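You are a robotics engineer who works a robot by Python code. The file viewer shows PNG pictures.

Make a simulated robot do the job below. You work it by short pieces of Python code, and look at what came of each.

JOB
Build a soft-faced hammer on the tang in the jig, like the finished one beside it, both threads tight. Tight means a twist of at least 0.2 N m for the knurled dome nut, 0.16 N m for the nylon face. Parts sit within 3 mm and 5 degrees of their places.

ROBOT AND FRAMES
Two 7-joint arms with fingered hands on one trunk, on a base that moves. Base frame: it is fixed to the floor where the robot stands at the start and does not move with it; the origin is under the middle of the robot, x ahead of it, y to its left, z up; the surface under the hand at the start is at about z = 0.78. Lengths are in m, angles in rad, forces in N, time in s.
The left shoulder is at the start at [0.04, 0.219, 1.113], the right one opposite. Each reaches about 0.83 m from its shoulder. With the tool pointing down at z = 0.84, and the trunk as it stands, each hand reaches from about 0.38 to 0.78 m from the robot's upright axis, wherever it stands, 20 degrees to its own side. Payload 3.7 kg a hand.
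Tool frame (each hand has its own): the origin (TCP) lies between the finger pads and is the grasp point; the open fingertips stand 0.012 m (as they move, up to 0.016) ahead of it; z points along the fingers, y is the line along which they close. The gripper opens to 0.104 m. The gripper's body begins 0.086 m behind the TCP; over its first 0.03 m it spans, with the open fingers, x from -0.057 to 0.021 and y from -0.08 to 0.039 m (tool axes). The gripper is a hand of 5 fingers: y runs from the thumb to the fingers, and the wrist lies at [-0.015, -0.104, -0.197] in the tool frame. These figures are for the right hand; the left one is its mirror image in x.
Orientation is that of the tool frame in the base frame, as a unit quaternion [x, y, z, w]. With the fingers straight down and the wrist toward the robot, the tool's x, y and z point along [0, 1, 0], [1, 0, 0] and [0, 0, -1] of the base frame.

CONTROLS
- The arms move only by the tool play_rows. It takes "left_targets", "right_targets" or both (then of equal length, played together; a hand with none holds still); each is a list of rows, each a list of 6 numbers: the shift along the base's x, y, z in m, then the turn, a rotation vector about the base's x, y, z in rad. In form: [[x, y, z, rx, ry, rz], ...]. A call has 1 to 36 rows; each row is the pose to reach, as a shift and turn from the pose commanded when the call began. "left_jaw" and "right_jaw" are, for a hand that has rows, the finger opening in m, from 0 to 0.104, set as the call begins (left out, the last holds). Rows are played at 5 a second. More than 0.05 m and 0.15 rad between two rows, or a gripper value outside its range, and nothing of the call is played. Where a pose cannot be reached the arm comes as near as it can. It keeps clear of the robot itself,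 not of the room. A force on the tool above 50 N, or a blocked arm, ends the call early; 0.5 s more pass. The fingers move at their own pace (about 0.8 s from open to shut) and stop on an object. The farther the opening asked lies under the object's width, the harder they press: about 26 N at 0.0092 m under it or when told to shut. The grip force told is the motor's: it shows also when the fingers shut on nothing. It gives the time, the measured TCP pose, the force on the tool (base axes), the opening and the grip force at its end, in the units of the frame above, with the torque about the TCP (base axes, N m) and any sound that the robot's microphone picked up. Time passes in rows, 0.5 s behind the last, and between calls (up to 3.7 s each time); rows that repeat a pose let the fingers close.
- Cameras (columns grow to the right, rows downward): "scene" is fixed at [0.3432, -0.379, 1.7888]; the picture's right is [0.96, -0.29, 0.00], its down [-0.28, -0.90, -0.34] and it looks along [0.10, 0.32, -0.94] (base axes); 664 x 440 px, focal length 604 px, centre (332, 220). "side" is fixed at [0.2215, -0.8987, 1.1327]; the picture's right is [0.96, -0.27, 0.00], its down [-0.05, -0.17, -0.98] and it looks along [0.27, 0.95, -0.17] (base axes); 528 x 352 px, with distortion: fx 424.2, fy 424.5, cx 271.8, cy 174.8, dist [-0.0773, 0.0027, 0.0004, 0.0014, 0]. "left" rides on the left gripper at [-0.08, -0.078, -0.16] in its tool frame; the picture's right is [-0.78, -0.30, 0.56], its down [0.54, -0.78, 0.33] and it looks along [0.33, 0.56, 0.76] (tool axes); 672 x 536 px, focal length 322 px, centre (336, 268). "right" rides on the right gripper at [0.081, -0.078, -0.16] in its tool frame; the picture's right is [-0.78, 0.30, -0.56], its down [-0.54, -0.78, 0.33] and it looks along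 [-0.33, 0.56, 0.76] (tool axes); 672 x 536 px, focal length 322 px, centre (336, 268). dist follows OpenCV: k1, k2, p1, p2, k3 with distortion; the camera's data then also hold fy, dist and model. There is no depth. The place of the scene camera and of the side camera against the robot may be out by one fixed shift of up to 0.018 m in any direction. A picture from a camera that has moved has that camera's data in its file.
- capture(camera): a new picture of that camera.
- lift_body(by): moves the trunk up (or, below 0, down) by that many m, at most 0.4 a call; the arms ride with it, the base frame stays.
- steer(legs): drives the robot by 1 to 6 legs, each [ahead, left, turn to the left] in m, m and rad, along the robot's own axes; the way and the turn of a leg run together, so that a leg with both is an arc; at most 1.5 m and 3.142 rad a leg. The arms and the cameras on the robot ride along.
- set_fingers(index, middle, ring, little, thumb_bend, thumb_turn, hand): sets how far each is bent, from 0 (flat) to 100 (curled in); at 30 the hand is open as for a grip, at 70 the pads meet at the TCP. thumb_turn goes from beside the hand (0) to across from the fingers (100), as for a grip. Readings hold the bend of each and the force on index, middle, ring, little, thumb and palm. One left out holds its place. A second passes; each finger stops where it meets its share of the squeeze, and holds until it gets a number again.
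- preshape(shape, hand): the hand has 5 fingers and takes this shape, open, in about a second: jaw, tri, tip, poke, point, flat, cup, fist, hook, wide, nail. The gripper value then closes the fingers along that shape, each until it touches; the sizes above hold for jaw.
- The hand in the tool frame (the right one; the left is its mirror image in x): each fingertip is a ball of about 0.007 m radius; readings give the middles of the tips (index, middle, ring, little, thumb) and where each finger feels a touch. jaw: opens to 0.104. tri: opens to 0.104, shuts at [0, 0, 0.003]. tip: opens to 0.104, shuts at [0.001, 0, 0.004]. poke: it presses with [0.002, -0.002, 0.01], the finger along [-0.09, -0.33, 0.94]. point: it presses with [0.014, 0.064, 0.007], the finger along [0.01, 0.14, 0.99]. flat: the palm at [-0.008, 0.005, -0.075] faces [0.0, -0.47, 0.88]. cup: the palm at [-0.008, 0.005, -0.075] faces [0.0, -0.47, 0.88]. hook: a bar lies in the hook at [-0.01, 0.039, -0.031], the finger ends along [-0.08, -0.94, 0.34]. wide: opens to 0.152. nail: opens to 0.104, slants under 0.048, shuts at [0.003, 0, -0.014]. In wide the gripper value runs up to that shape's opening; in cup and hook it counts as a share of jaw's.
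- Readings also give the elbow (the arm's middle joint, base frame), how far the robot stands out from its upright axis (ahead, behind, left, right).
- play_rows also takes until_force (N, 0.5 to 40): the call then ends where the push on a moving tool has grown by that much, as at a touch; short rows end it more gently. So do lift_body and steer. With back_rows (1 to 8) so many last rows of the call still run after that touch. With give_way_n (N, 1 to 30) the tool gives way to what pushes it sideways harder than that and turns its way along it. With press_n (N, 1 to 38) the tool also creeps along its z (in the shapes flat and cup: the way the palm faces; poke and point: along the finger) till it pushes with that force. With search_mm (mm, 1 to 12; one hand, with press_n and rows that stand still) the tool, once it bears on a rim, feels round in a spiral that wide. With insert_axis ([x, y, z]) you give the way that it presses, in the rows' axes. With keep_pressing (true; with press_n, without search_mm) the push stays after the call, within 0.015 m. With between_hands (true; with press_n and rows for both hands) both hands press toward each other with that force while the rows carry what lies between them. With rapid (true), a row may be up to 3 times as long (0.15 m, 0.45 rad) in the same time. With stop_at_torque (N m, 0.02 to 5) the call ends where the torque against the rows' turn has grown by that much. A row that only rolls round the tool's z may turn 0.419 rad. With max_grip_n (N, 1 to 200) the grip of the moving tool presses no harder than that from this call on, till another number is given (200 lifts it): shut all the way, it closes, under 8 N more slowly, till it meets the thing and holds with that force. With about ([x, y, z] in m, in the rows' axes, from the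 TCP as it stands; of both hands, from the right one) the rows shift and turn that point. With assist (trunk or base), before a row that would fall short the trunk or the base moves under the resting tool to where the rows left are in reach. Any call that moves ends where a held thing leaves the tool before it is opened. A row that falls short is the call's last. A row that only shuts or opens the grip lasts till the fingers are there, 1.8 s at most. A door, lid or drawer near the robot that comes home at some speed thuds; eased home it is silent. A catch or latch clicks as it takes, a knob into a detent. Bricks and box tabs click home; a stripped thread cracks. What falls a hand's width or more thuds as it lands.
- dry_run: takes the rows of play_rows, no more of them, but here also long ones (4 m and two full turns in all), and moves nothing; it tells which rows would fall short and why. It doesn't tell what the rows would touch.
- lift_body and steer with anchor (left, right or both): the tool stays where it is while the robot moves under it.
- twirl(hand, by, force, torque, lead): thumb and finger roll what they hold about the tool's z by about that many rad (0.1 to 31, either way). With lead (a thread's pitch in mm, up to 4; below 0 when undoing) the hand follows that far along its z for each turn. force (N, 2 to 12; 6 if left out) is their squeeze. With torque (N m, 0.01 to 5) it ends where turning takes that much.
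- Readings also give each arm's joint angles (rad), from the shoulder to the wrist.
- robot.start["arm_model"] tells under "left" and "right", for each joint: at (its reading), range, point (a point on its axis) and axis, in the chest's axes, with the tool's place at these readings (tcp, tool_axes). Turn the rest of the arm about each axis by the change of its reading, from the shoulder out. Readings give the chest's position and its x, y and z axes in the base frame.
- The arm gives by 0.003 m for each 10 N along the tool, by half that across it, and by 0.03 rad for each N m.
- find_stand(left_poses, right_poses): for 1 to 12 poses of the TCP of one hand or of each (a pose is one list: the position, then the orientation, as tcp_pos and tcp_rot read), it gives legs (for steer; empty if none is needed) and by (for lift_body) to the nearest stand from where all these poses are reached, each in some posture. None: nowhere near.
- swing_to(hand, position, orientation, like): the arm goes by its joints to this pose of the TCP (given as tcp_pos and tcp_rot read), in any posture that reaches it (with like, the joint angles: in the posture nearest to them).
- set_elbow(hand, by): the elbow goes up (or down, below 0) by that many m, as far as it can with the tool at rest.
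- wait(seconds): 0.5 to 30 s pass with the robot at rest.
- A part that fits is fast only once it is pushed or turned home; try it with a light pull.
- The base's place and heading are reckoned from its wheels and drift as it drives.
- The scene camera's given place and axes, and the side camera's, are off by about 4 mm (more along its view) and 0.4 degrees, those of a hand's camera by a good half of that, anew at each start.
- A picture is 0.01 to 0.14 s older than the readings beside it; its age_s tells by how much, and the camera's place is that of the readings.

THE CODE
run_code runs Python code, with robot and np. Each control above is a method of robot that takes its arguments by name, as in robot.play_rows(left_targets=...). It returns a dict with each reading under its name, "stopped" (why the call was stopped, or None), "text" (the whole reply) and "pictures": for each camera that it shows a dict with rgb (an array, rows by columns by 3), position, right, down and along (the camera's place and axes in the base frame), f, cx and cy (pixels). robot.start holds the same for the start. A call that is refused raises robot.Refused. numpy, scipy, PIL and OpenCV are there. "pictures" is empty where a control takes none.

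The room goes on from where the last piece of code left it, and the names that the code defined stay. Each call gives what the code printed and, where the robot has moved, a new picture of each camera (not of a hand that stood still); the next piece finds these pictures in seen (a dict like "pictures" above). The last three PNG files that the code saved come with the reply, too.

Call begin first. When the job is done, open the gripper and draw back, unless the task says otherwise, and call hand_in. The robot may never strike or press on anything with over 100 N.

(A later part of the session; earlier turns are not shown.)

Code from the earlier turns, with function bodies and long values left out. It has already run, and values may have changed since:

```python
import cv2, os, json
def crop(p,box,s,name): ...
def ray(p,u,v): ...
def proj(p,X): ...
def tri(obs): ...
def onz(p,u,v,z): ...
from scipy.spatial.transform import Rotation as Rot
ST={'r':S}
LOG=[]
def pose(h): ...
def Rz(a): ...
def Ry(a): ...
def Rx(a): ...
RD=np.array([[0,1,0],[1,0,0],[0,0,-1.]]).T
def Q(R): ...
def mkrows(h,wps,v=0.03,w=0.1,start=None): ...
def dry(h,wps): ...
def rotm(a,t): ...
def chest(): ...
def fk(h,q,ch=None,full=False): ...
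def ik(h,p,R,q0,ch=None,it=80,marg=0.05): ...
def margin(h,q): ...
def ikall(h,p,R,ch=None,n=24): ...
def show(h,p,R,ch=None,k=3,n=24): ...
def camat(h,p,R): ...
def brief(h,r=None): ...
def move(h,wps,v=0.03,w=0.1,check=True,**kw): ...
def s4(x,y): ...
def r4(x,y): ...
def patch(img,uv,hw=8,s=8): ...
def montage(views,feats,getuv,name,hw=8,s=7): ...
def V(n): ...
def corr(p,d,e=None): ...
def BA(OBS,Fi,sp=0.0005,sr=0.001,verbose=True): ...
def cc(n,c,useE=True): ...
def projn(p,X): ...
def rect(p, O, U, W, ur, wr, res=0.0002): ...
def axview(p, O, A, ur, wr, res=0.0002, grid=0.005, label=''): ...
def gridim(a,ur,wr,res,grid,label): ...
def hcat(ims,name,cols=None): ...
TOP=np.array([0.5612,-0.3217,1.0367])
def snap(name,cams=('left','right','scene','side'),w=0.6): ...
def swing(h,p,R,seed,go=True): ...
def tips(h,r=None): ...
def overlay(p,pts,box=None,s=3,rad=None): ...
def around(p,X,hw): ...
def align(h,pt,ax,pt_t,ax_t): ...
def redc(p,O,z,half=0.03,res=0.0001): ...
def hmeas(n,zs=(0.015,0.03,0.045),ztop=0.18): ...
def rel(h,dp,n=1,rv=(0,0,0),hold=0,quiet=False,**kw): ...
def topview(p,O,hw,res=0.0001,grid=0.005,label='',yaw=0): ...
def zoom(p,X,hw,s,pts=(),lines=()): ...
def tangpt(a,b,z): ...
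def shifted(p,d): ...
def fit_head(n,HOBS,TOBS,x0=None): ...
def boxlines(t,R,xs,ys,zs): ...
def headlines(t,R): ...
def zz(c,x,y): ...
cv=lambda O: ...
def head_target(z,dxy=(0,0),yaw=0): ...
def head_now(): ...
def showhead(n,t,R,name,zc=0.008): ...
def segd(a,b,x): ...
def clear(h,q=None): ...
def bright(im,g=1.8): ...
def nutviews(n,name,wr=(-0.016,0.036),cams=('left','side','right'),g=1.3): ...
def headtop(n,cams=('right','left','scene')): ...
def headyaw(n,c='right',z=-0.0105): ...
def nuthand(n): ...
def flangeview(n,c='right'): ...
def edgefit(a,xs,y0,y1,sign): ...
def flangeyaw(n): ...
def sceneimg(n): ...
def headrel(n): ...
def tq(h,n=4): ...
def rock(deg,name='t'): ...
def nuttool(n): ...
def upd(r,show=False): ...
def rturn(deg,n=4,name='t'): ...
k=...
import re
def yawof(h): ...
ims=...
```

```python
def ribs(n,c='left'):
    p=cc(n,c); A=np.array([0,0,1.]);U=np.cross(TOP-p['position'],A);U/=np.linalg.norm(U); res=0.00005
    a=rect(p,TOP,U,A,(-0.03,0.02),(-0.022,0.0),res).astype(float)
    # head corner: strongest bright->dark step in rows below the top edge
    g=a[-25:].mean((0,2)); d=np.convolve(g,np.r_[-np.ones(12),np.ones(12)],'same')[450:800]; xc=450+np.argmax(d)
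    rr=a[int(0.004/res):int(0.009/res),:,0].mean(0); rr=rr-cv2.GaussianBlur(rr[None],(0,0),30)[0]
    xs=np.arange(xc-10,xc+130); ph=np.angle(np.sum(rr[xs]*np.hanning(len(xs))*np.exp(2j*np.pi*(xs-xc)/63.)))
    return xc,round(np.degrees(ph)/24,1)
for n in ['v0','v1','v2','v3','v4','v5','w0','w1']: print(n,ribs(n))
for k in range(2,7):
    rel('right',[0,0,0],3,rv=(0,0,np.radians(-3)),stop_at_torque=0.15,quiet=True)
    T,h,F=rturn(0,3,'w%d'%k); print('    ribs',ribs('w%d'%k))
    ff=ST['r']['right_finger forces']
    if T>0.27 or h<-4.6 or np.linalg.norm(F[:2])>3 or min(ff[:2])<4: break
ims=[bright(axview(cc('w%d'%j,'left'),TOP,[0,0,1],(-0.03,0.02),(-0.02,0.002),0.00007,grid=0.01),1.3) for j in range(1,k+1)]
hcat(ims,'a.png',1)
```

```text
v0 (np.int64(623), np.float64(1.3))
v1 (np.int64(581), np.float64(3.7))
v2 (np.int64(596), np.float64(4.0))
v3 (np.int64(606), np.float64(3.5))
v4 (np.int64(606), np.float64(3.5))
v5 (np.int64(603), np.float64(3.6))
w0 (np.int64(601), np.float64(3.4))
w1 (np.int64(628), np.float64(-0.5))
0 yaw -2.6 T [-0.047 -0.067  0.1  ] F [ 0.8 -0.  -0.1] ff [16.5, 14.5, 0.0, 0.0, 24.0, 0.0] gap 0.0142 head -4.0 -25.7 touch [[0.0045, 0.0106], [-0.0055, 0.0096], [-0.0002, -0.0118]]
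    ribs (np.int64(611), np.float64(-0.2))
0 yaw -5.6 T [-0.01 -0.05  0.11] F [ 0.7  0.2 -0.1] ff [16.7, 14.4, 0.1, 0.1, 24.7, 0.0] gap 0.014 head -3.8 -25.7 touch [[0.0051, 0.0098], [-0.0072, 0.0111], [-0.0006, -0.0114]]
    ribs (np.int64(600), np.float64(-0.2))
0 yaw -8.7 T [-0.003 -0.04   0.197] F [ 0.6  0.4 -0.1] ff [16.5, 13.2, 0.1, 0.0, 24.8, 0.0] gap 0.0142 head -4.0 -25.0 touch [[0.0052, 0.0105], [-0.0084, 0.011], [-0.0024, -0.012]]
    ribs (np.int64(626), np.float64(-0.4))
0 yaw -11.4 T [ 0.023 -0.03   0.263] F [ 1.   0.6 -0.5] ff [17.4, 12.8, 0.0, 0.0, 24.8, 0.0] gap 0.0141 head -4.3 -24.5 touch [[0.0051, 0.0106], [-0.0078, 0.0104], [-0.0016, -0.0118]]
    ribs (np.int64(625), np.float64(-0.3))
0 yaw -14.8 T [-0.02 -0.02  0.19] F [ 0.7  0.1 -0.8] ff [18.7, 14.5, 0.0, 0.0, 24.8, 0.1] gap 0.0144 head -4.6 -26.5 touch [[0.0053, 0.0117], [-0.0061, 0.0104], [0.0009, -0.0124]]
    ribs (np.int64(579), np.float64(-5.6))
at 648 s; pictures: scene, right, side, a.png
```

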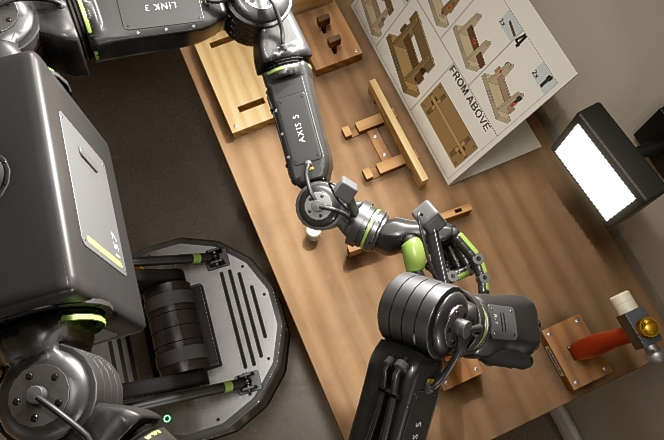

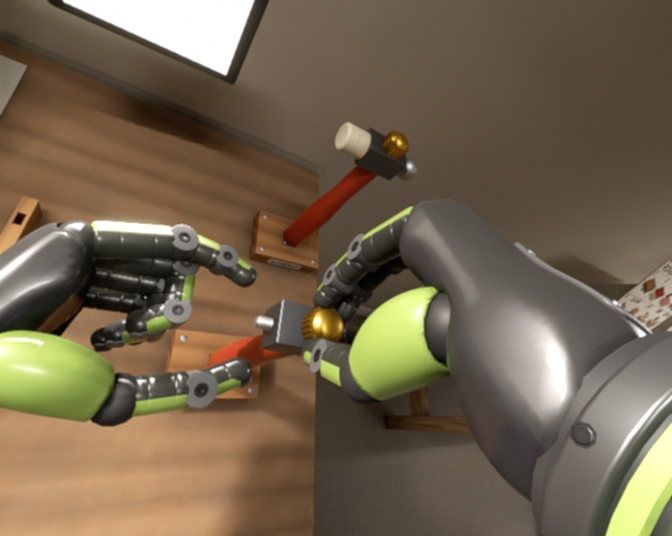

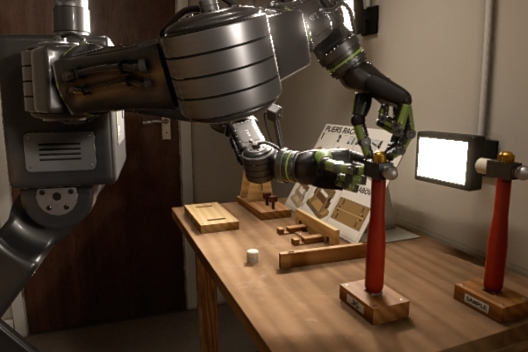

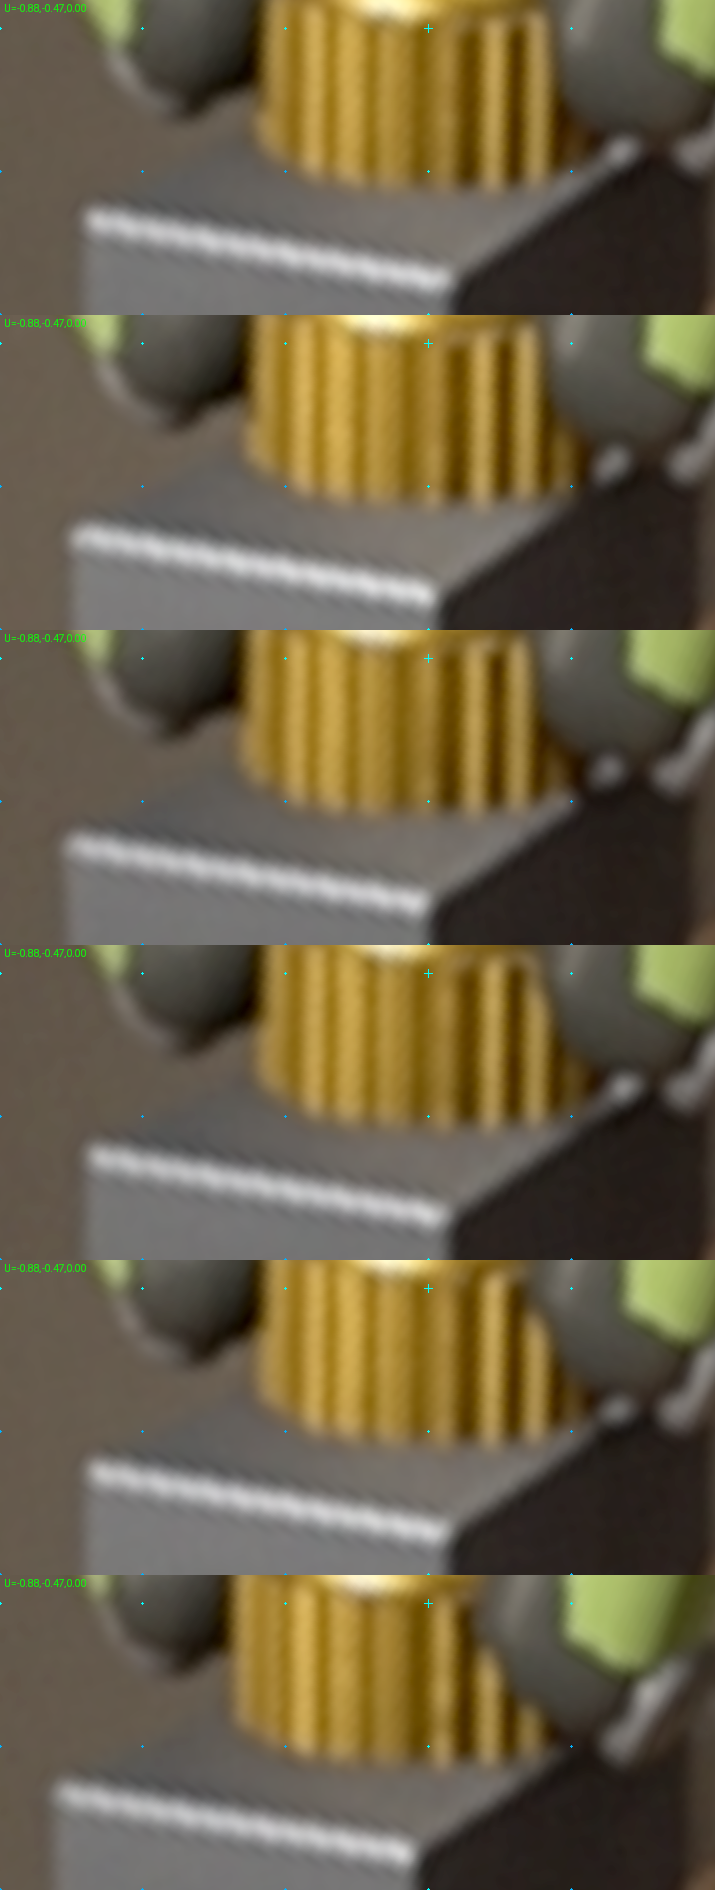

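```python
for k in range(1,9):
    rel('right',[0,0,0],3,rv=(0,0,np.radians(3)),stop_at_torque=0.15,quiet=True)
    T,h,F=rturn(0,3,'x%d'%k); print('    ribs',ribs('x%d'%k))
    if T<-0.045: break
hcat([nuthand('w6')[0],nuthand('x%d'%k)[0]],'a.png',2)
```

```text
0 yaw -11.8 T [-0.04  -0.03   0.123] F [ 0.8 -0.  -0.4] ff [18.1, 14.7, 0.0, 0.0, 24.3, 0.0] gap 0.0145 head -4.1 -26.4 touch [[0.005, 0.0104], [-0.0046, 0.0102], [0.0006, -0.0127]]
    ribs (np.int64(609), np.float64(-6.6))
0 yaw -9.2 T [ 0.007 -0.047 -0.007] F [ 0.3 -0.1 -2.9] ff [11.4, 11.5, 0.0, 0.0, 22.5, 0.0] gap 0.0133 head -3.3 -26.5 touch [[0.0073, 0.0084], [-0.0049, 0.0102], [0.001, -0.0122]]
    ribs (np.int64(622), np.float64(-7.5))
0 yaw -6.0 T [-0.03  -0.05  -0.013] F [ 0.2  0.  -0.6] ff [9.3, 8.1, 0.0, 0.0, 16.5, 0.0] gap 0.0151 head -1.4 -26.7 touch [[0.0064, 0.0097], [-0.0062, 0.0098], [0.0007, -0.0115]]
    ribs (np.int64(648), np.float64(4.5))
0 yaw -3.1 T [-0.01  -0.043 -0.033] F [ 0.5 -0.3 -0.3] ff [12.9, 11.3, 0.1, 0.0, 22.4, 0.1] gap 0.0156 head -0.3 -26.3 touch [[0.0065, 0.0102], [-0.0076, 0.0097], [-0.0006, -0.0119]]
    ribs (np.int64(660), np.float64(2.2))
0 yaw -0.3 T [-0.05  -0.057 -0.093] F [ 0.8  0.1 -0.1] ff [13.0, 12.4, 0.0, 0.0, 23.8, 0.0] gap 0.0149 head 1.5 -25.4 touch [[0.0064, 0.0102], [-0.0059, 0.0112], [0.0001, -0.0113]]
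    ribs (np.int64(677), np.float64(-0.1))
at 661 s; pictures: scene, right, side, a.png
```

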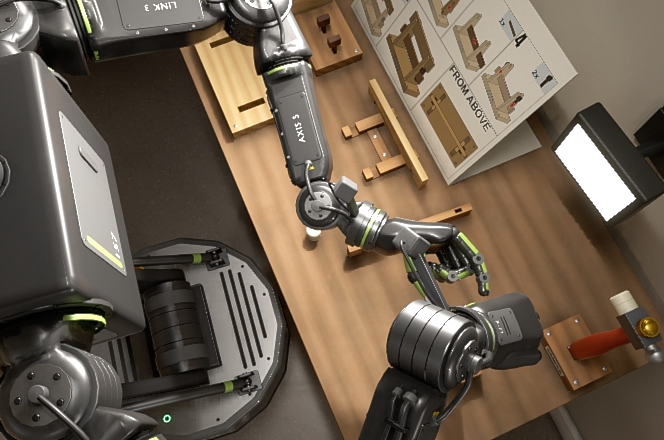

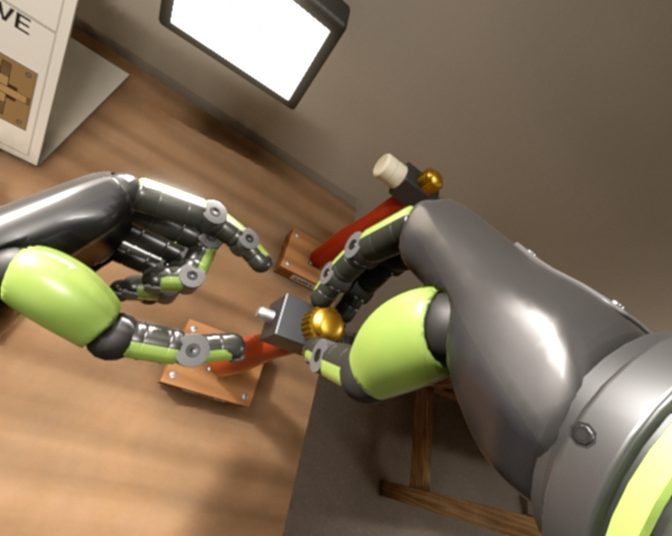

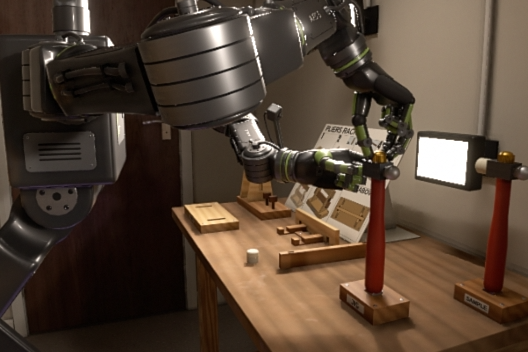

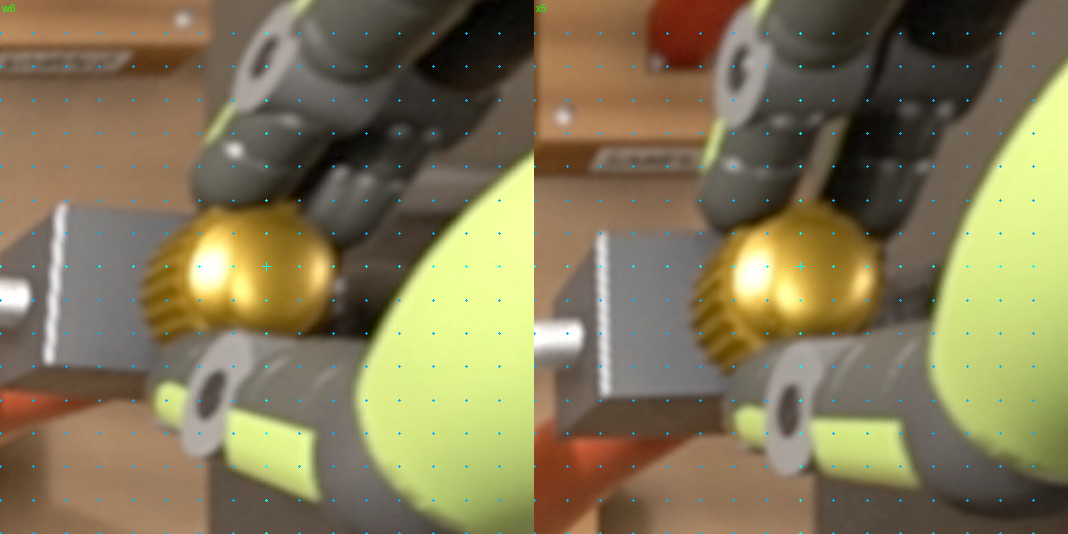

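```python
rturn(-3,2,'y0')
rel('right',[0,0,0],1,hold=4,right_jaw=0.040)
rel('right',[0,0,0.002],1,hold=1,quiet=True)
move('right',[(np.array([0.5595,-0.3222,1.0425]),Rz(26)@RD)],v=0.01,w=0.12,hold=2)
snap('y1'); print(headyaw('y1'))
hcat([nuttool('u4'),nuthand('u4')[1],nuttool('y1'),nuthand('y1')[1]],'a.png',2)
```

```text
-3 yaw -2.8 T [ 0.    -0.05  -0.075] F [ 0.2 -0.  -0. ] ff [12.3, 12.8, 0.1, 0.0, 23.4, 0.0] gap 0.0148 head 1.7 -25.1 touch [[0.007, 0.0098], [-0.006, 0.0108], [-0.0003, -0.0124]]
right stop: None | p [ 0.5596 -0.3204  1.0429] F [0.4, -0.3, 0.2] T [-0.01, 0.0, 0.02] gap 0.0401 grip 0.1 ff [0.0, 0.0, 0.1, 0.0, 0.0, 0.1] elb [0.2652, -0.5358, 1.1501] q [1.538, 1.077, -1.215, 1.972, 1.171, -1.478, 0.904]
   > right joints allow a turn about the tool's z of: [2.618, -3.316]
right stop: None | p [ 0.5583 -0.3221  1.0421] F [0.1, -0.3, -0.5] T [0.03, -0.01, -0.02] gap 0.0401 grip 0.2 ff [0.1, 0.1, 0.1, 0.1, 0.0, 0.0] elb [0.2483, -0.5479, 1.1426] q [1.477, 1.14, -1.147, 1.864, 1.454, -1.281, 0.272]
   > right joints allow a turn about the tool's z of: [3.142, -2.793]
    err mm [-1.2  0.1 -0.4] deg [ 0.0972 -0.0607 -0.2658]
(np.float64(1.9), -25.2, np.float64(85.7))
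at 667 s; pictures: scene, right, side, a.png
```

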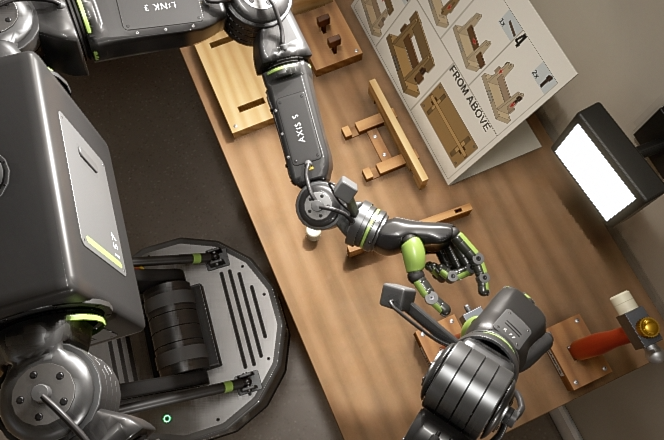

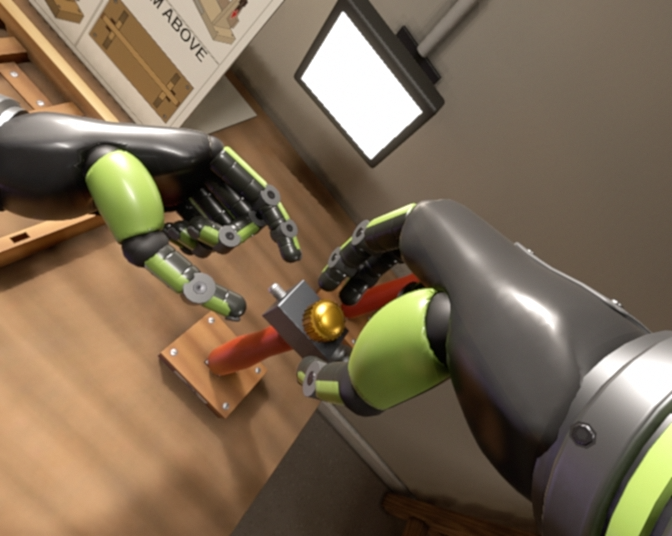

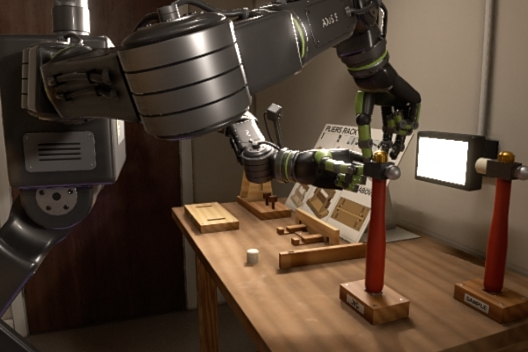

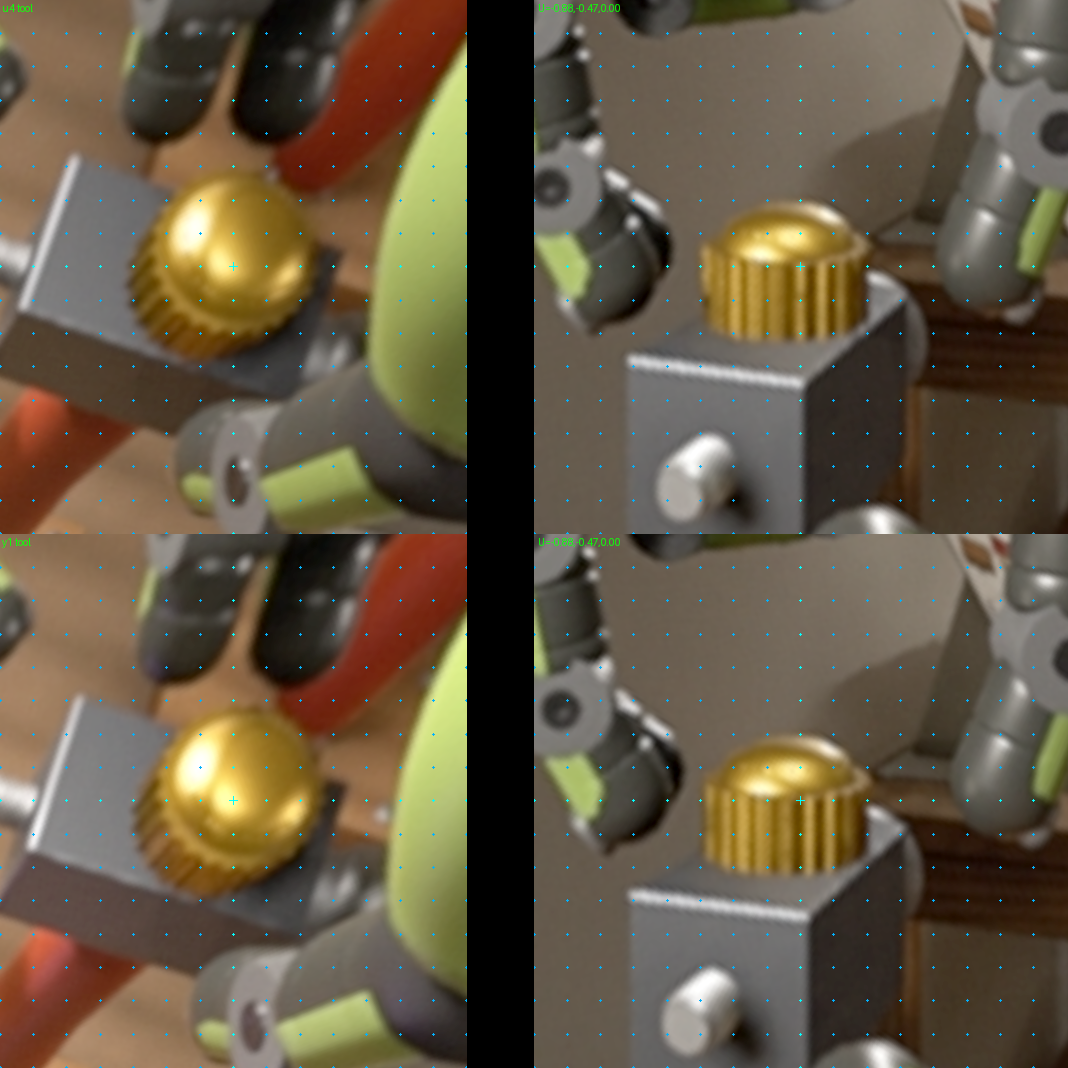

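```python
rel('right',[0.0015,0.0008,-0.0014],1,hold=2)
rel('right',[0,0,0],1,hold=6,right_jaw=0.0,max_grip_n=12)
print(ST['r']['right_fingertips'],ST['r'].get('right_touch'))
rturn(0,2,'y2')
hcat([nuttool('u5'),nuthand('u5')[1],nuttool('y2'),nuthand('y2')[1]],'a.png',2)
```

```text
right stop: None | p [ 0.5608 -0.3221  1.0401] F [0.4, 0.6, -0.7] T [0.01, 0.0, 0.0] gap 0.0401 grip 0.0 ff [0.0, 0.1, 0.0, 0.0, 0.0, 0.0] elb [0.2507, -0.5483, 1.1445] q [1.475, 1.134, -1.148, 1.859, 1.452, -1.279, 0.272]
   > right joints allow a turn about the tool's z of: [3.142, -2.793]
right stop: None | p [ 0.5608 -0.322   1.04  ] F [1.3, -0.9, -0.3] T [0.01, 0.02, 0.0] gap 0.0164 grip 12.0 ff [4.9, 5.5, 0.0, 0.0, 10.2, 0.1] elb [0.2507, -0.5483, 1.1445] q [1.475, 1.136, -1.148, 1.859, 1.452, -1.279, 0.272]
   > right joints allow a turn about the tool's z of: [3.142, -2.793]
[[0.009, 0.0172, 0.0037], [-0.0094, 0.0143, 0.0042], [-0.0249, -0.005, -0.0651], [-0.0363, -0.006, -0.0697], [0.0003, -0.0163, 0.0031]] [[0.0077, 0.012, 0.0033], [-0.0071, 0.0118, 0.0038], None, None, [0.0, -0.0106, 0.0027]]
0 yaw 25.7 T [-0.01  -0.03   0.005] F [0.2 0.4 0. ] ff [4.7, 5.5, 0.1, 0.0, 10.3, 0.0] gap 0.0164 head 1.6 -26.5 touch [[0.0074, 0.0122], [-0.0066, 0.0108], [-0.0007, -0.0106]]
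at 671 s; pictures: scene, right, side, a.png
```

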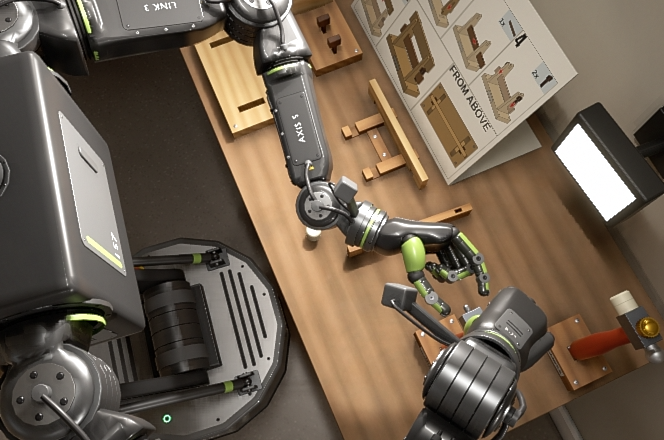

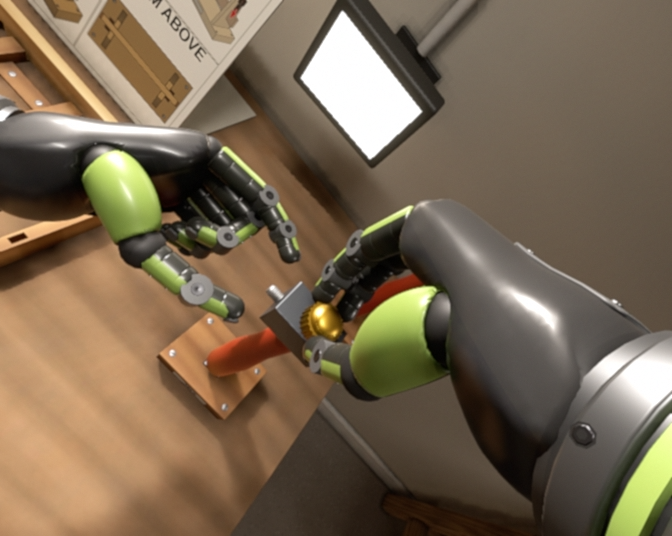

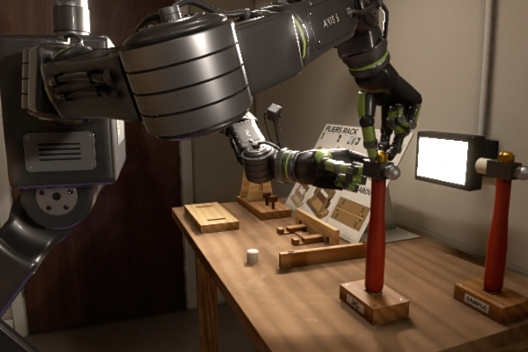

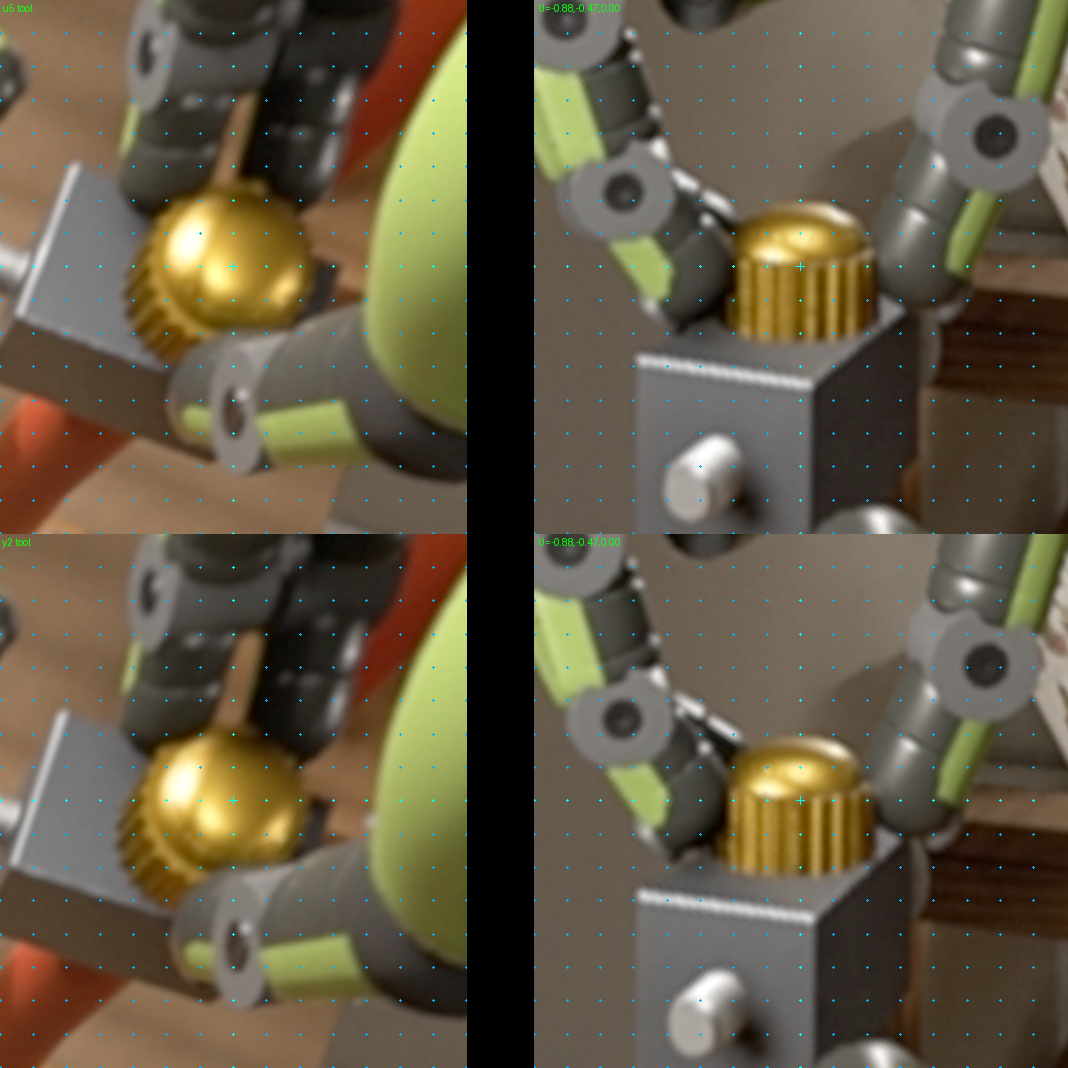

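```python
rel('right',[0,0,0],1,hold=12,right_jaw=0.0,max_grip_n=26)
rturn(0,3,'z0'); print('    ribs',ribs('z0'))
r=rel('right',[0,0,0],20,rv=(0,0,np.radians(-20)),stop_at_torque=0.28)
rturn(0,4,'z1'); print('    ribs',ribs('z1'))
hcat([nuttool('z1'),nuthand('z1')[1]],'a.png',2)
```

```text
right stop: None | p [ 0.5608 -0.322   1.0398] F [-0.5, 0.1, -0.3] T [-0.01, 0.0, -0.01] gap 0.0155 grip 26.5 ff [13.4, 11.9, 0.0, 0.1, 24.0, 0.1] elb [0.2507, -0.5483, 1.1445] q [1.475, 1.136, -1.148, 1.859, 1.45, -1.279, 0.272]
   > right joints allow a turn about the tool's z of: [3.142, -2.793]
0 yaw 25.7 T [ 0.01  -0.037 -0.007] F [0.2 0.1 0. ] ff [13.2, 12.3, 0.0, 0.0, 23.9, 0.0] gap 0.015 head 0.9 -26.2 touch [[0.0059, 0.0131], [-0.0086, 0.0115], [0.0002, -0.0101]]
    ribs (np.int64(619), np.float64(2.2))
right stop: None | p [ 0.5605 -0.3221  1.0396] F [-0.4, -0.2, -0.2] T [-0.02, -0.02, 0.07] gap 0.0135 grip 25.2 ff [16.3, 8.1, 0.1, 0.0, 24.3, 0.1] elb [0.2586, -0.5439, 1.1438] q [1.497, 1.101, -1.173, 1.953, 1.227, -1.41, 0.719]
   > right joints allow a turn about the tool's z of: [2.793, -3.142]
0 yaw 6.2 T [ 0.002 -0.02   0.1  ] F [ 0.4 -0.8  0.1] ff [17.1, 9.8, 0.1, 0.0, 23.9, 0.1] gap 0.0136 head -2.7 -29.0 touch [[0.0064, 0.0134], [-0.0051, 0.008], [0.0008, -0.0115]]
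    ribs (np.int64(580), np.float64(7.5))
at 681 s; pictures: scene, right, side, a.png
```

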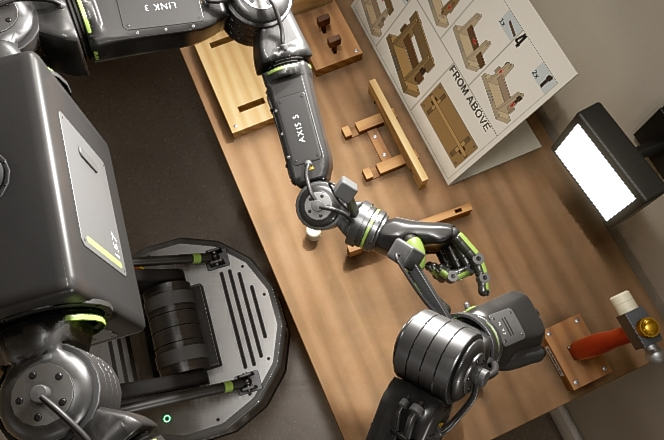

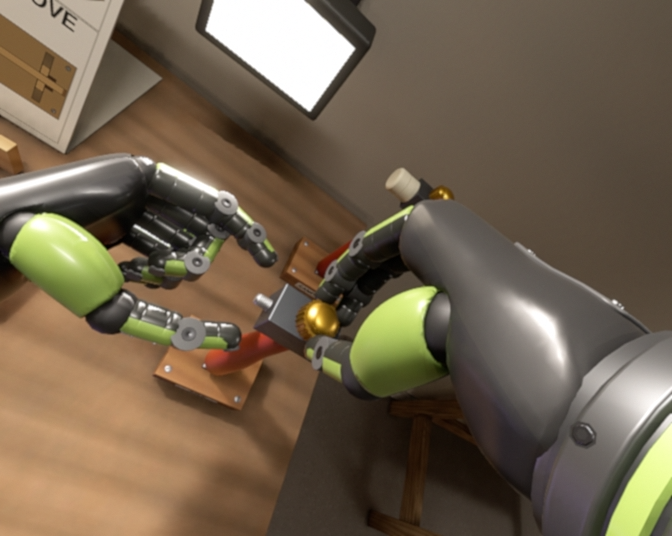

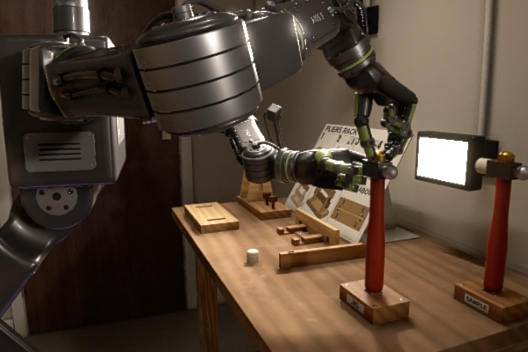

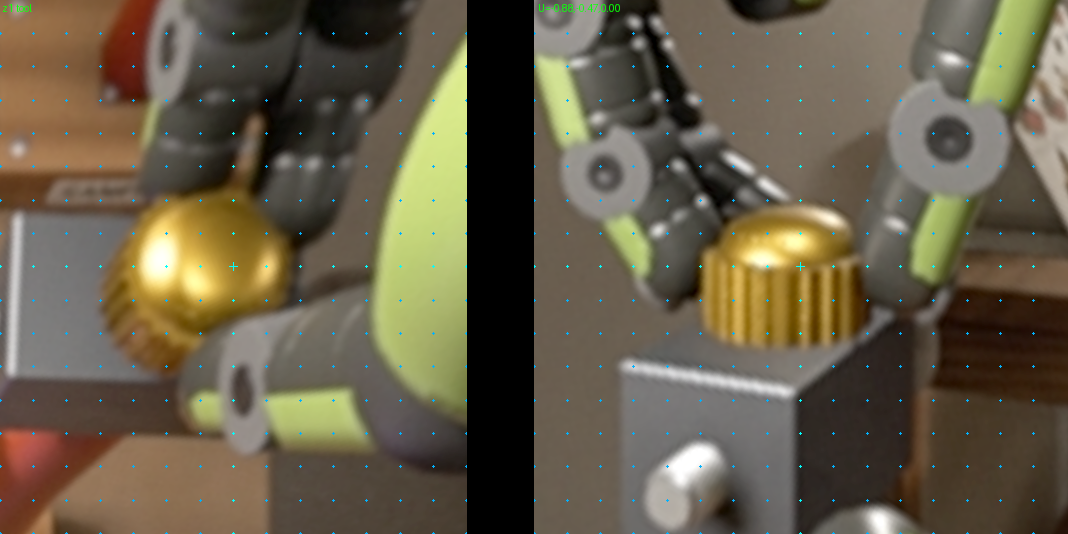

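```python
def series(L,h='right'):
    for t in L:
        g=lambda k:(re.search(h+'_'+k+r': (.*)',t) or [0,''])[1]
        c=re.search(r'clock: ([\d.]+)',t).group(1); R=Rot.from_quat(eval(g('tcp_rot'))).as_matrix()
        ft=np.array(eval(g('fingertips')))*1000
        print(c,'T',g('ft_torque'),'yaw %.1f'%np.degrees(np.arctan2(R[1,1],R[0,1])),'ff',g('finger forces'),'tips',ft[[0,1,4]].round(1).tolist(),'touch',g('touch').replace('-, ',''))
series([t for t in LOG if 630<float(re.search(r'clock: ([\d.]+)',t).group(1))<652][:60])
print()
series(LOG[-9:])
```

```text
0.0, 0.1, 25.1, 0.0] tips [[2.9, 13.9, 3.1], [-10.6, 14.2, 3.2], [-1.3, -17.2, 3.8]] touch [[0.0023, 0.0113, 0.0025], [-0.0096, 0.0102, 0.0032], [-0.0005, -0.0117, 0.0026]]
636.0 T [-0.03, -0.06, 0.17] yaw 0.1 ff [17.2, 13.0, 0.0, 0.0, 23.5, 0.1] tips [[6.5, 14.2, 3.7], [-9.1, 12.9, 2.8], [1.2, -16.9, 3.1]] touch [[0.0048, 0.0109, 0.0042], [-0.0065, 0.0096, 0.0061], [0.0006, -0.0118, 0.0034]]
636.9 T [-0.07, -0.07, 0.15] yaw -2.3 ff [17.3, 14.1, 0.0, 0.0, 24.6, 0.1] tips [[7.1, 13.3, 2.8], [-8.8, 13.2, 4.4], [-0.7, -17.2, 3.6]] touch [[0.0047, 0.0112, 0.0036], [-0.0057, 0.0103, 0.0056], [0.0005, -0.0119, 0.0023]]
637.4 T [-0.03, -0.09, 0.12] yaw -2.3 ff [17.4, 14.0, 0.0, 0.1, 24.3, 0.1] tips [[7.1, 13.3, 2.8], [-8.8, 13.2, 4.4], [-0.7, -17.2, 3.6]] touch [[0.0049, 0.0106, 0.0024], [-0.0059, 0.0102, 0.0052], [0.0001, -0.0122, 0.0036]]
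637.9 T [-0.1, -0.05, 0.12] yaw -2.6 ff [16.5, 14.5, 0.0, 0.0, 24.0, 0.0] tips [[6.9, 14.3, 4.4], [-8.8, 13.2, 4.4], [-0.7, -17.2, 3.6]] touch [[0.0045, 0.0106, 0.0036], [-0.006, 0.0099, 0.0058], [0.0004, -0.0117, 0.0035]]
638.4 T [-0.01, -0.06, 0.06] yaw -2.6 ff [16.5, 14.5, 0.0, 0.0, 24.0, 0.0] tips [[6.9, 14.3, 4.4], [-8.8, 13.2, 4.4], [-0.7, -17.2, 3.6]] touch [[0.0045, 0.0106, 0.0047], [-0.0055, 0.0096, 0.0058], [-0.0002, -0.0118, 0.0045]]
639.3 T [-0.02, -0.03, 0.13] yaw -5.6 ff [16.5, 14.6, 0.0, 0.1, 25.0, 0.2] tips [[6.5, 13.6, 2.1], [-8.8, 13.2, 4.4], [-2.0, -17.4, 2.6]] touch [[0.0046, 0.0101, 0.003], [-0.007, 0.0103, 0.0043], [-0.0008, -0.0115, 0.0032]]
639.8 T [-0.05, -0.07, 0.1] yaw -5.6 ff [16.6, 14.5, 0.1, 0.0, 24.7, 0.1] tips [[6.5, 13.6, 2.1], [-8.8, 13.2, 4.4], [-2.0, -17.4, 2.6]] touch [[0.0045, 0.01, 0.005], [-0.007, 0.0104, 0.005], [-0.0013, -0.0122, 0.0037]]
640.3 T [0.02, -0.07, 0.12] yaw -5.6 ff [16.6, 14.5, 0.0, 0.0, 24.8, 0.0] tips [[6.5, 13.6, 2.1], [-8.8, 13.2, 4.4], [-2.0, -17.4, 2.6]] touch [[0.0055, 0.0102, 0.0034], [-0.0069, 0.0109, 0.0048], [-0.0004, -0.0121, 0.003]]
640.8 T [0.0, -0.01, 0.11] yaw -5.6 ff [16.7, 14.4, 0.1, 0.1, 24.7, 0.0] tips [[6.5, 13.6, 2.1], [-8.8, 13.2, 4.4], [-2.0, -17.4, 2.6]] touch [[0.0051, 0.0098, 0.0034], [-0.0072, 0.0111, 0.0045], [-0.0006, -0.0114, 0.0037]]
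641.6 T [0.02, -0.05, 0.17] yaw -8.8 ff [16.7, 13.9, 0.0, 0.0, 24.8, 0.0] tips [[6.5, 13.6, 2.1], [-9.3, 15.3, 3.9], [-3.1, -17.3, 1.9]] touch [[0.0052, 0.0099, 0.0027], [-0.007, 0.0113, 0.0044], [-0.0015, -0.0118, 0.0018]]
642.1 T [0.0, -0.06, 0.16] yaw -8.7 ff [16.3, 13.4, 0.1, 0.0, 24.7, 0.1] tips [[6.5, 13.6, 2.1], [-8.5, 14.1, 4.1], [-3.1, -17.3, 1.9]] touch [[0.0045, 0.0104, 0.003], [-0.0082, 0.0108, 0.0037], [-0.0022, -0.0117, 0.0017]]
642.6 T [0.0, -0.02, 0.23] yaw -8.7 ff [16.5, 13.3, 0.1, 0.1, 24.7, 0.1] tips [[6.5, 13.6, 2.1], [-8.5, 14.1, 4.1], [-2.9, -16.7, 2.7]] touch [[0.0058, 0.0104, 0.0034], [-0.0081, 0.011, 0.0043], [-0.002, -0.0115, 0.0011]]
643.1 T [-0.01, -0.04, 0.2] yaw -8.7 ff [16.5, 13.2, 0.1, 0.0, 24.8, 0.0] tips [[6.5, 13.6, 2.1], [-8.5, 14.1, 4.1], [-1.6, -17.2, 2.8]] touch [[0.0052, 0.0105, 0.0025], [-0.0084, 0.011, 0.0039], [-0.0024, -0.012, 0.0017]]
644.1 T [0.0, -0.04, 0.31] yaw -11.4 ff [17.2, 13.1, 0.0, 0.1, 24.7, 0.0] tips [[6.5, 13.6, 2.1], [-8.5, 14.1, 4.1], [-1.6, -17.2, 2.8]] touch [[0.0051, 0.0098, 0.0029], [-0.0088, 0.0108, 0.0047], [-0.0022, -0.0116, 0.0032]]
644.6 T [0.02, 0.01, 0.21] yaw -11.4 ff [17.2, 13.0, 0.0, 0.0, 24.7, 0.0] tips [[7.4, 13.0, 3.0], [-8.5, 14.1, 4.1], [-1.6, -17.2, 2.8]] touch [[0.0051, 0.0105, 0.0029], [-0.008, 0.0105, 0.0043], [-0.0026, -0.0119, 0.0036]]
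645.1 T [0.04, -0.05, 0.28] yaw -11.4 ff [17.3, 12.8, 0.0, 0.0, 24.7, 0.1] tips [[7.4, 13.0, 3.0], [-8.5, 14.1, 4.1], [-1.6, -17.2, 2.8]] touch [[0.0049, 0.0102, 0.0029], [-0.0075, 0.0108, 0.0041], [-0.0023, -0.0117, 0.0037]]
645.6 T [0.01, -0.05, 0.3] yaw -11.4 ff [17.4, 12.8, 0.0, 0.0, 24.8, 0.0] tips [[6.1, 13.1, 3.8], [-8.5, 14.1, 4.1], [-1.6, -17.2, 2.8]] touch [[0.0051, 0.0106, 0.0026], [-0.0078, 0.0104, 0.0041], [-0.0016, -0.0118, 0.0031]]
646.6 T [0.01, -0.02, 0.27] yaw -14.8 ff [17.5, 11.3, 0.1, 0.0, 24.2, 0.1] tips [[6.1, 13.1, 3.8], [-9.1, 13.2, 3.1], [1.6, -17.7, 3.1]] touch [[0.0047, 0.0112, 0.0026], [-0.0066, 0.0101, 0.0046], [0.0013, -0.0119, 0.0025]]
647.1 T [0.0, 0.01, 0.22] yaw -14.7 ff [17.8, 12.5, 0.0, 0.0, 24.4, 0.0] tips [[6.1, 13.1, 3.8], [-9.1, 13.2, 3.1], [0.6, -17.3, 3.0]] touch [[0.0052, 0.0109, 0.0033], [-0.0071, 0.01, 0.0042], [0.0009, -0.0117, 0.0026]]
647.6 T [-0.02, -0.02, 0.17] yaw -14.8 ff [18.7, 14.4, 0.0, 0.0, 24.9, 0.0] tips [[6.1, 13.1, 3.8], [-7.8, 14.2, 3.9], [0.6, -17.3, 3.0]] touch [[0.0051, 0.0113, 0.0029], [-0.0061, 0.0102, 0.0061], [0.0006, -0.0135, 0.003]]
648.1 T [-0.04, -0.05, 0.18] yaw -14.8 ff [18.7, 14.5, 0.0, 0.0, 24.8, 0.1] tips [[6.1, 13.1, 3.8], [-7.8, 14.2, 3.9], [0.6, -17.3, 3.0]] touch [[0.0053, 0.0117, 0.0019], [-0.0061, 0.0104, 0.0062], [0.0009, -0.0124, 0.0036]]
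649.0 T [-0.02, -0.04, 0.15] yaw -11.6 ff [18.6, 14.0, 0.1, 0.0, 23.8, 0.0] tips [[7.0, 13.4, 4.8], [-7.8, 14.2, 3.9], [1.3, -17.0, 3.2]] touch [[0.0055, 0.0101, 0.0034], [-0.0051, 0.01, 0.0061], [0.001, -0.0129, 0.0028]]
649.5 T [-0.06, -0.02, 0.12] yaw -11.8 ff [18.3, 14.8, 0.0, 0.0, 24.2, 0.0] tips [[7.0, 13.4, 4.8], [-7.8, 14.2, 3.9], [1.3, -17.0, 3.2]] touch [[0.0048, 0.0112, 0.0041], [-0.0055, 0.0098, 0.0057], [0.0016, -0.0131, 0.0034]]
650.0 T [-0.03, -0.06, 0.1] yaw -11.8 ff [18.0, 14.7, 0.0, 0.1, 24.3, 0.0] tips [[7.0, 13.4, 4.8], [-7.8, 14.2, 3.9], [1.3, -17.0, 3.2]] touch [[0.0048, 0.0114, 0.0037], [-0.0046, 0.0099, 0.0053], [0.0009, -0.013, 0.0032]]
650.5 T [-0.03, -0.01, 0.15] yaw -11.8 ff [18.1, 14.7, 0.0, 0.0, 24.3, 0.0] tips [[7.0, 13.4, 4.8], [-7.8, 14.2, 3.9], [1.3, -17.0, 3.2]] touch [[0.005, 0.0104, 0.0042], [-0.0046, 0.0102, 0.0057], [0.0006, -0.0127, 0.0022]]
651.4 T [0.01, -0.05, -0.02] yaw -9.1 ff [12.8, 12.5, 0.1, 0.0, 22.8, 0.0] tips [[9.0, 12.1, 4.1], [-7.8, 14.2, 3.9], [1.3, -17.0, 3.2]] touch [[0.0063, 0.01, 0.0042], [-0.0048, 0.0109, 0.0061], [0.0011, -0.0124, 0.0024]]

673.6 T [-0.01, 0.0, -0.01] yaw 25.7 ff [13.4, 11.9, 0.0, 0.1, 24.0, 0.1] tips [[9.3, 15.8, 3.9], [-9.7, 14.2, 4.4], [-0.2, -14.0, 3.1]] touch [[0.0056, 0.0132, 0.0029], [-0.0069, 0.011, 0.0039], [-0.0003, -0.0105, 0.0026]]
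674.1 T [0.01, -0.06, 0.04] yaw 25.7 ff [13.1, 12.2, 0.1, 0.1, 24.0, 0.0] tips [[8.3, 15.6, 4.5], [-9.7, 14.2, 4.4], [-0.2, -14.0, 3.1]] touch [[0.0053, 0.0133, 0.0042], [-0.0076, 0.0112, 0.0039], [-0.0001, -0.0102, 0.0035]]
674.6 T [-0.01, -0.02, -0.05] yaw 25.7 ff [13.1, 12.2, 0.0, 0.0, 24.0, 0.1] tips [[8.3, 15.6, 4.5], [-9.7, 14.2, 4.4], [-0.2, -14.0, 3.1]] touch [[0.0056, 0.0134, 0.0037], [-0.0084, 0.0108, 0.0042], [-0.0007, -0.0098, 0.0029]]
675.1 T [0.03, -0.03, -0.01] yaw 25.7 ff [13.2, 12.3, 0.0, 0.0, 23.9, 0.0] tips [[8.3, 15.6, 4.5], [-9.7, 14.2, 4.4], [-0.2, -14.0, 3.1]] touch [[0.0059, 0.0131, 0.0041], [-0.0086, 0.0115, 0.0037], [0.0002, -0.0101, 0.0027]]
679.4 T [-0.02, -0.02, 0.07] yaw 5.8 ff [16.3, 8.1, 0.1, 0.0, 24.3, 0.1] tips [[7.9, 16.7, 4.5], [-10.5, 10.8, 3.4], [-1.9, -15.1, 3.3]] touch [[0.0078, 0.0134, 0.0029], [-0.0074, 0.0083, 0.0048], [-0.0008, -0.0097, 0.0029]]
679.9 T [0.03, -0.04, 0.06] yaw 6.0 ff [16.2, 8.1, 0.0, 0.0, 23.9, 0.0] tips [[7.9, 16.7, 4.5], [-10.5, 10.8, 3.4], [-1.9, -15.1, 3.3]] touch [[0.0067, 0.0127, 0.004], [-0.0071, 0.0084, 0.0049], [-0.0007, -0.0095, 0.0034]]
680.4 T [-0.02, -0.04, 0.09] yaw 6.0 ff [17.5, 12.3, 0.0, 0.0, 24.7, 0.1] tips [[7.3, 17.0, 4.8], [-8.7, 11.0, 2.5], [0.0, -14.7, 2.5]] touch [[0.0063, 0.0132, 0.0034], [-0.0055, 0.0086, 0.0083], [0.0014, -0.0103, 0.0033]]
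680.9 T [-0.04, 0.0, 0.13] yaw 6.2 ff [17.0, 9.9, 0.0, 0.1, 23.9, 0.0] tips [[7.3, 17.0, 4.8], [-8.7, 11.0, 2.5], [0.0, -14.7, 2.5]] touch [[0.0055, 0.0125, 0.0039], [-0.0054, 0.0079, 0.0069], [0.0013, -0.0107, 0.0021]]
681.4 T [0.04, 0.0, 0.12] yaw 6.2 ff [17.1, 9.8, 0.1, 0.0, 23.9, 0.1] tips [[7.3, 17.0, 4.8], [-8.7, 11.0, 2.5], [0.0, -14.7, 2.5]] touch [[0.0064, 0.0134, 0.0028], [-0.0051, 0.008, 0.0067], [0.0008, -0.0115, 0.0026]]
at 681 s; pictures: none, as the robot has not moved
```

```python
rturn(2,1,'a0')
rel('right',[0,0,0],1,hold=4,right_jaw=0.040,quiet=True)
rel('right',[0,0,0.002],1,hold=1,quiet=True)
move('right',[(np.array([0.5598,-0.3210,1.0425]),Rz(24)@RD)],v=0.01,w=0.12,hold=2)
snap('a1'); print(headyaw('a1'))
hcat([nuttool('u4'),nuthand('u4')[1],nuttool('a1'),nuthand('a1')[1]],'a.png',2)
```

```text
2 yaw 7.9 T [-0.02 -0.01  0.08] F [ 0.1 -0.6 -0. ] ff [17.2, 9.6, 0.0, 0.0, 23.8, 0.0] gap 0.0137 head 4.1 -29.0 touch [[0.0053, 0.0134], [-0.0055, 0.0084], [0.0001, -0.01]]
right stop: None | p [ 0.5591 -0.3207  1.0411] F [0.3, -0.5, 0.2] T [0.02, -0.02, -0.01] gap 0.0405 grip 0.2 ff [0.1, 0.1, 0.0, 0.1, 0.1, 0.1] elb [0.2493, -0.5445, 1.1401] q [1.459, 1.129, -1.126, 1.868, 1.431, -1.295, 0.314]
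   > right joints allow a turn about the tool's z of: [2.967, -2.793]
    err mm [-0.7  0.3 -1.4] deg [0.3171 0.0674 0.082 ]
(np.float64(-1.4), -27.1, np.float64(97.1))
at 687 s; pictures: scene, right, side, a.png
```

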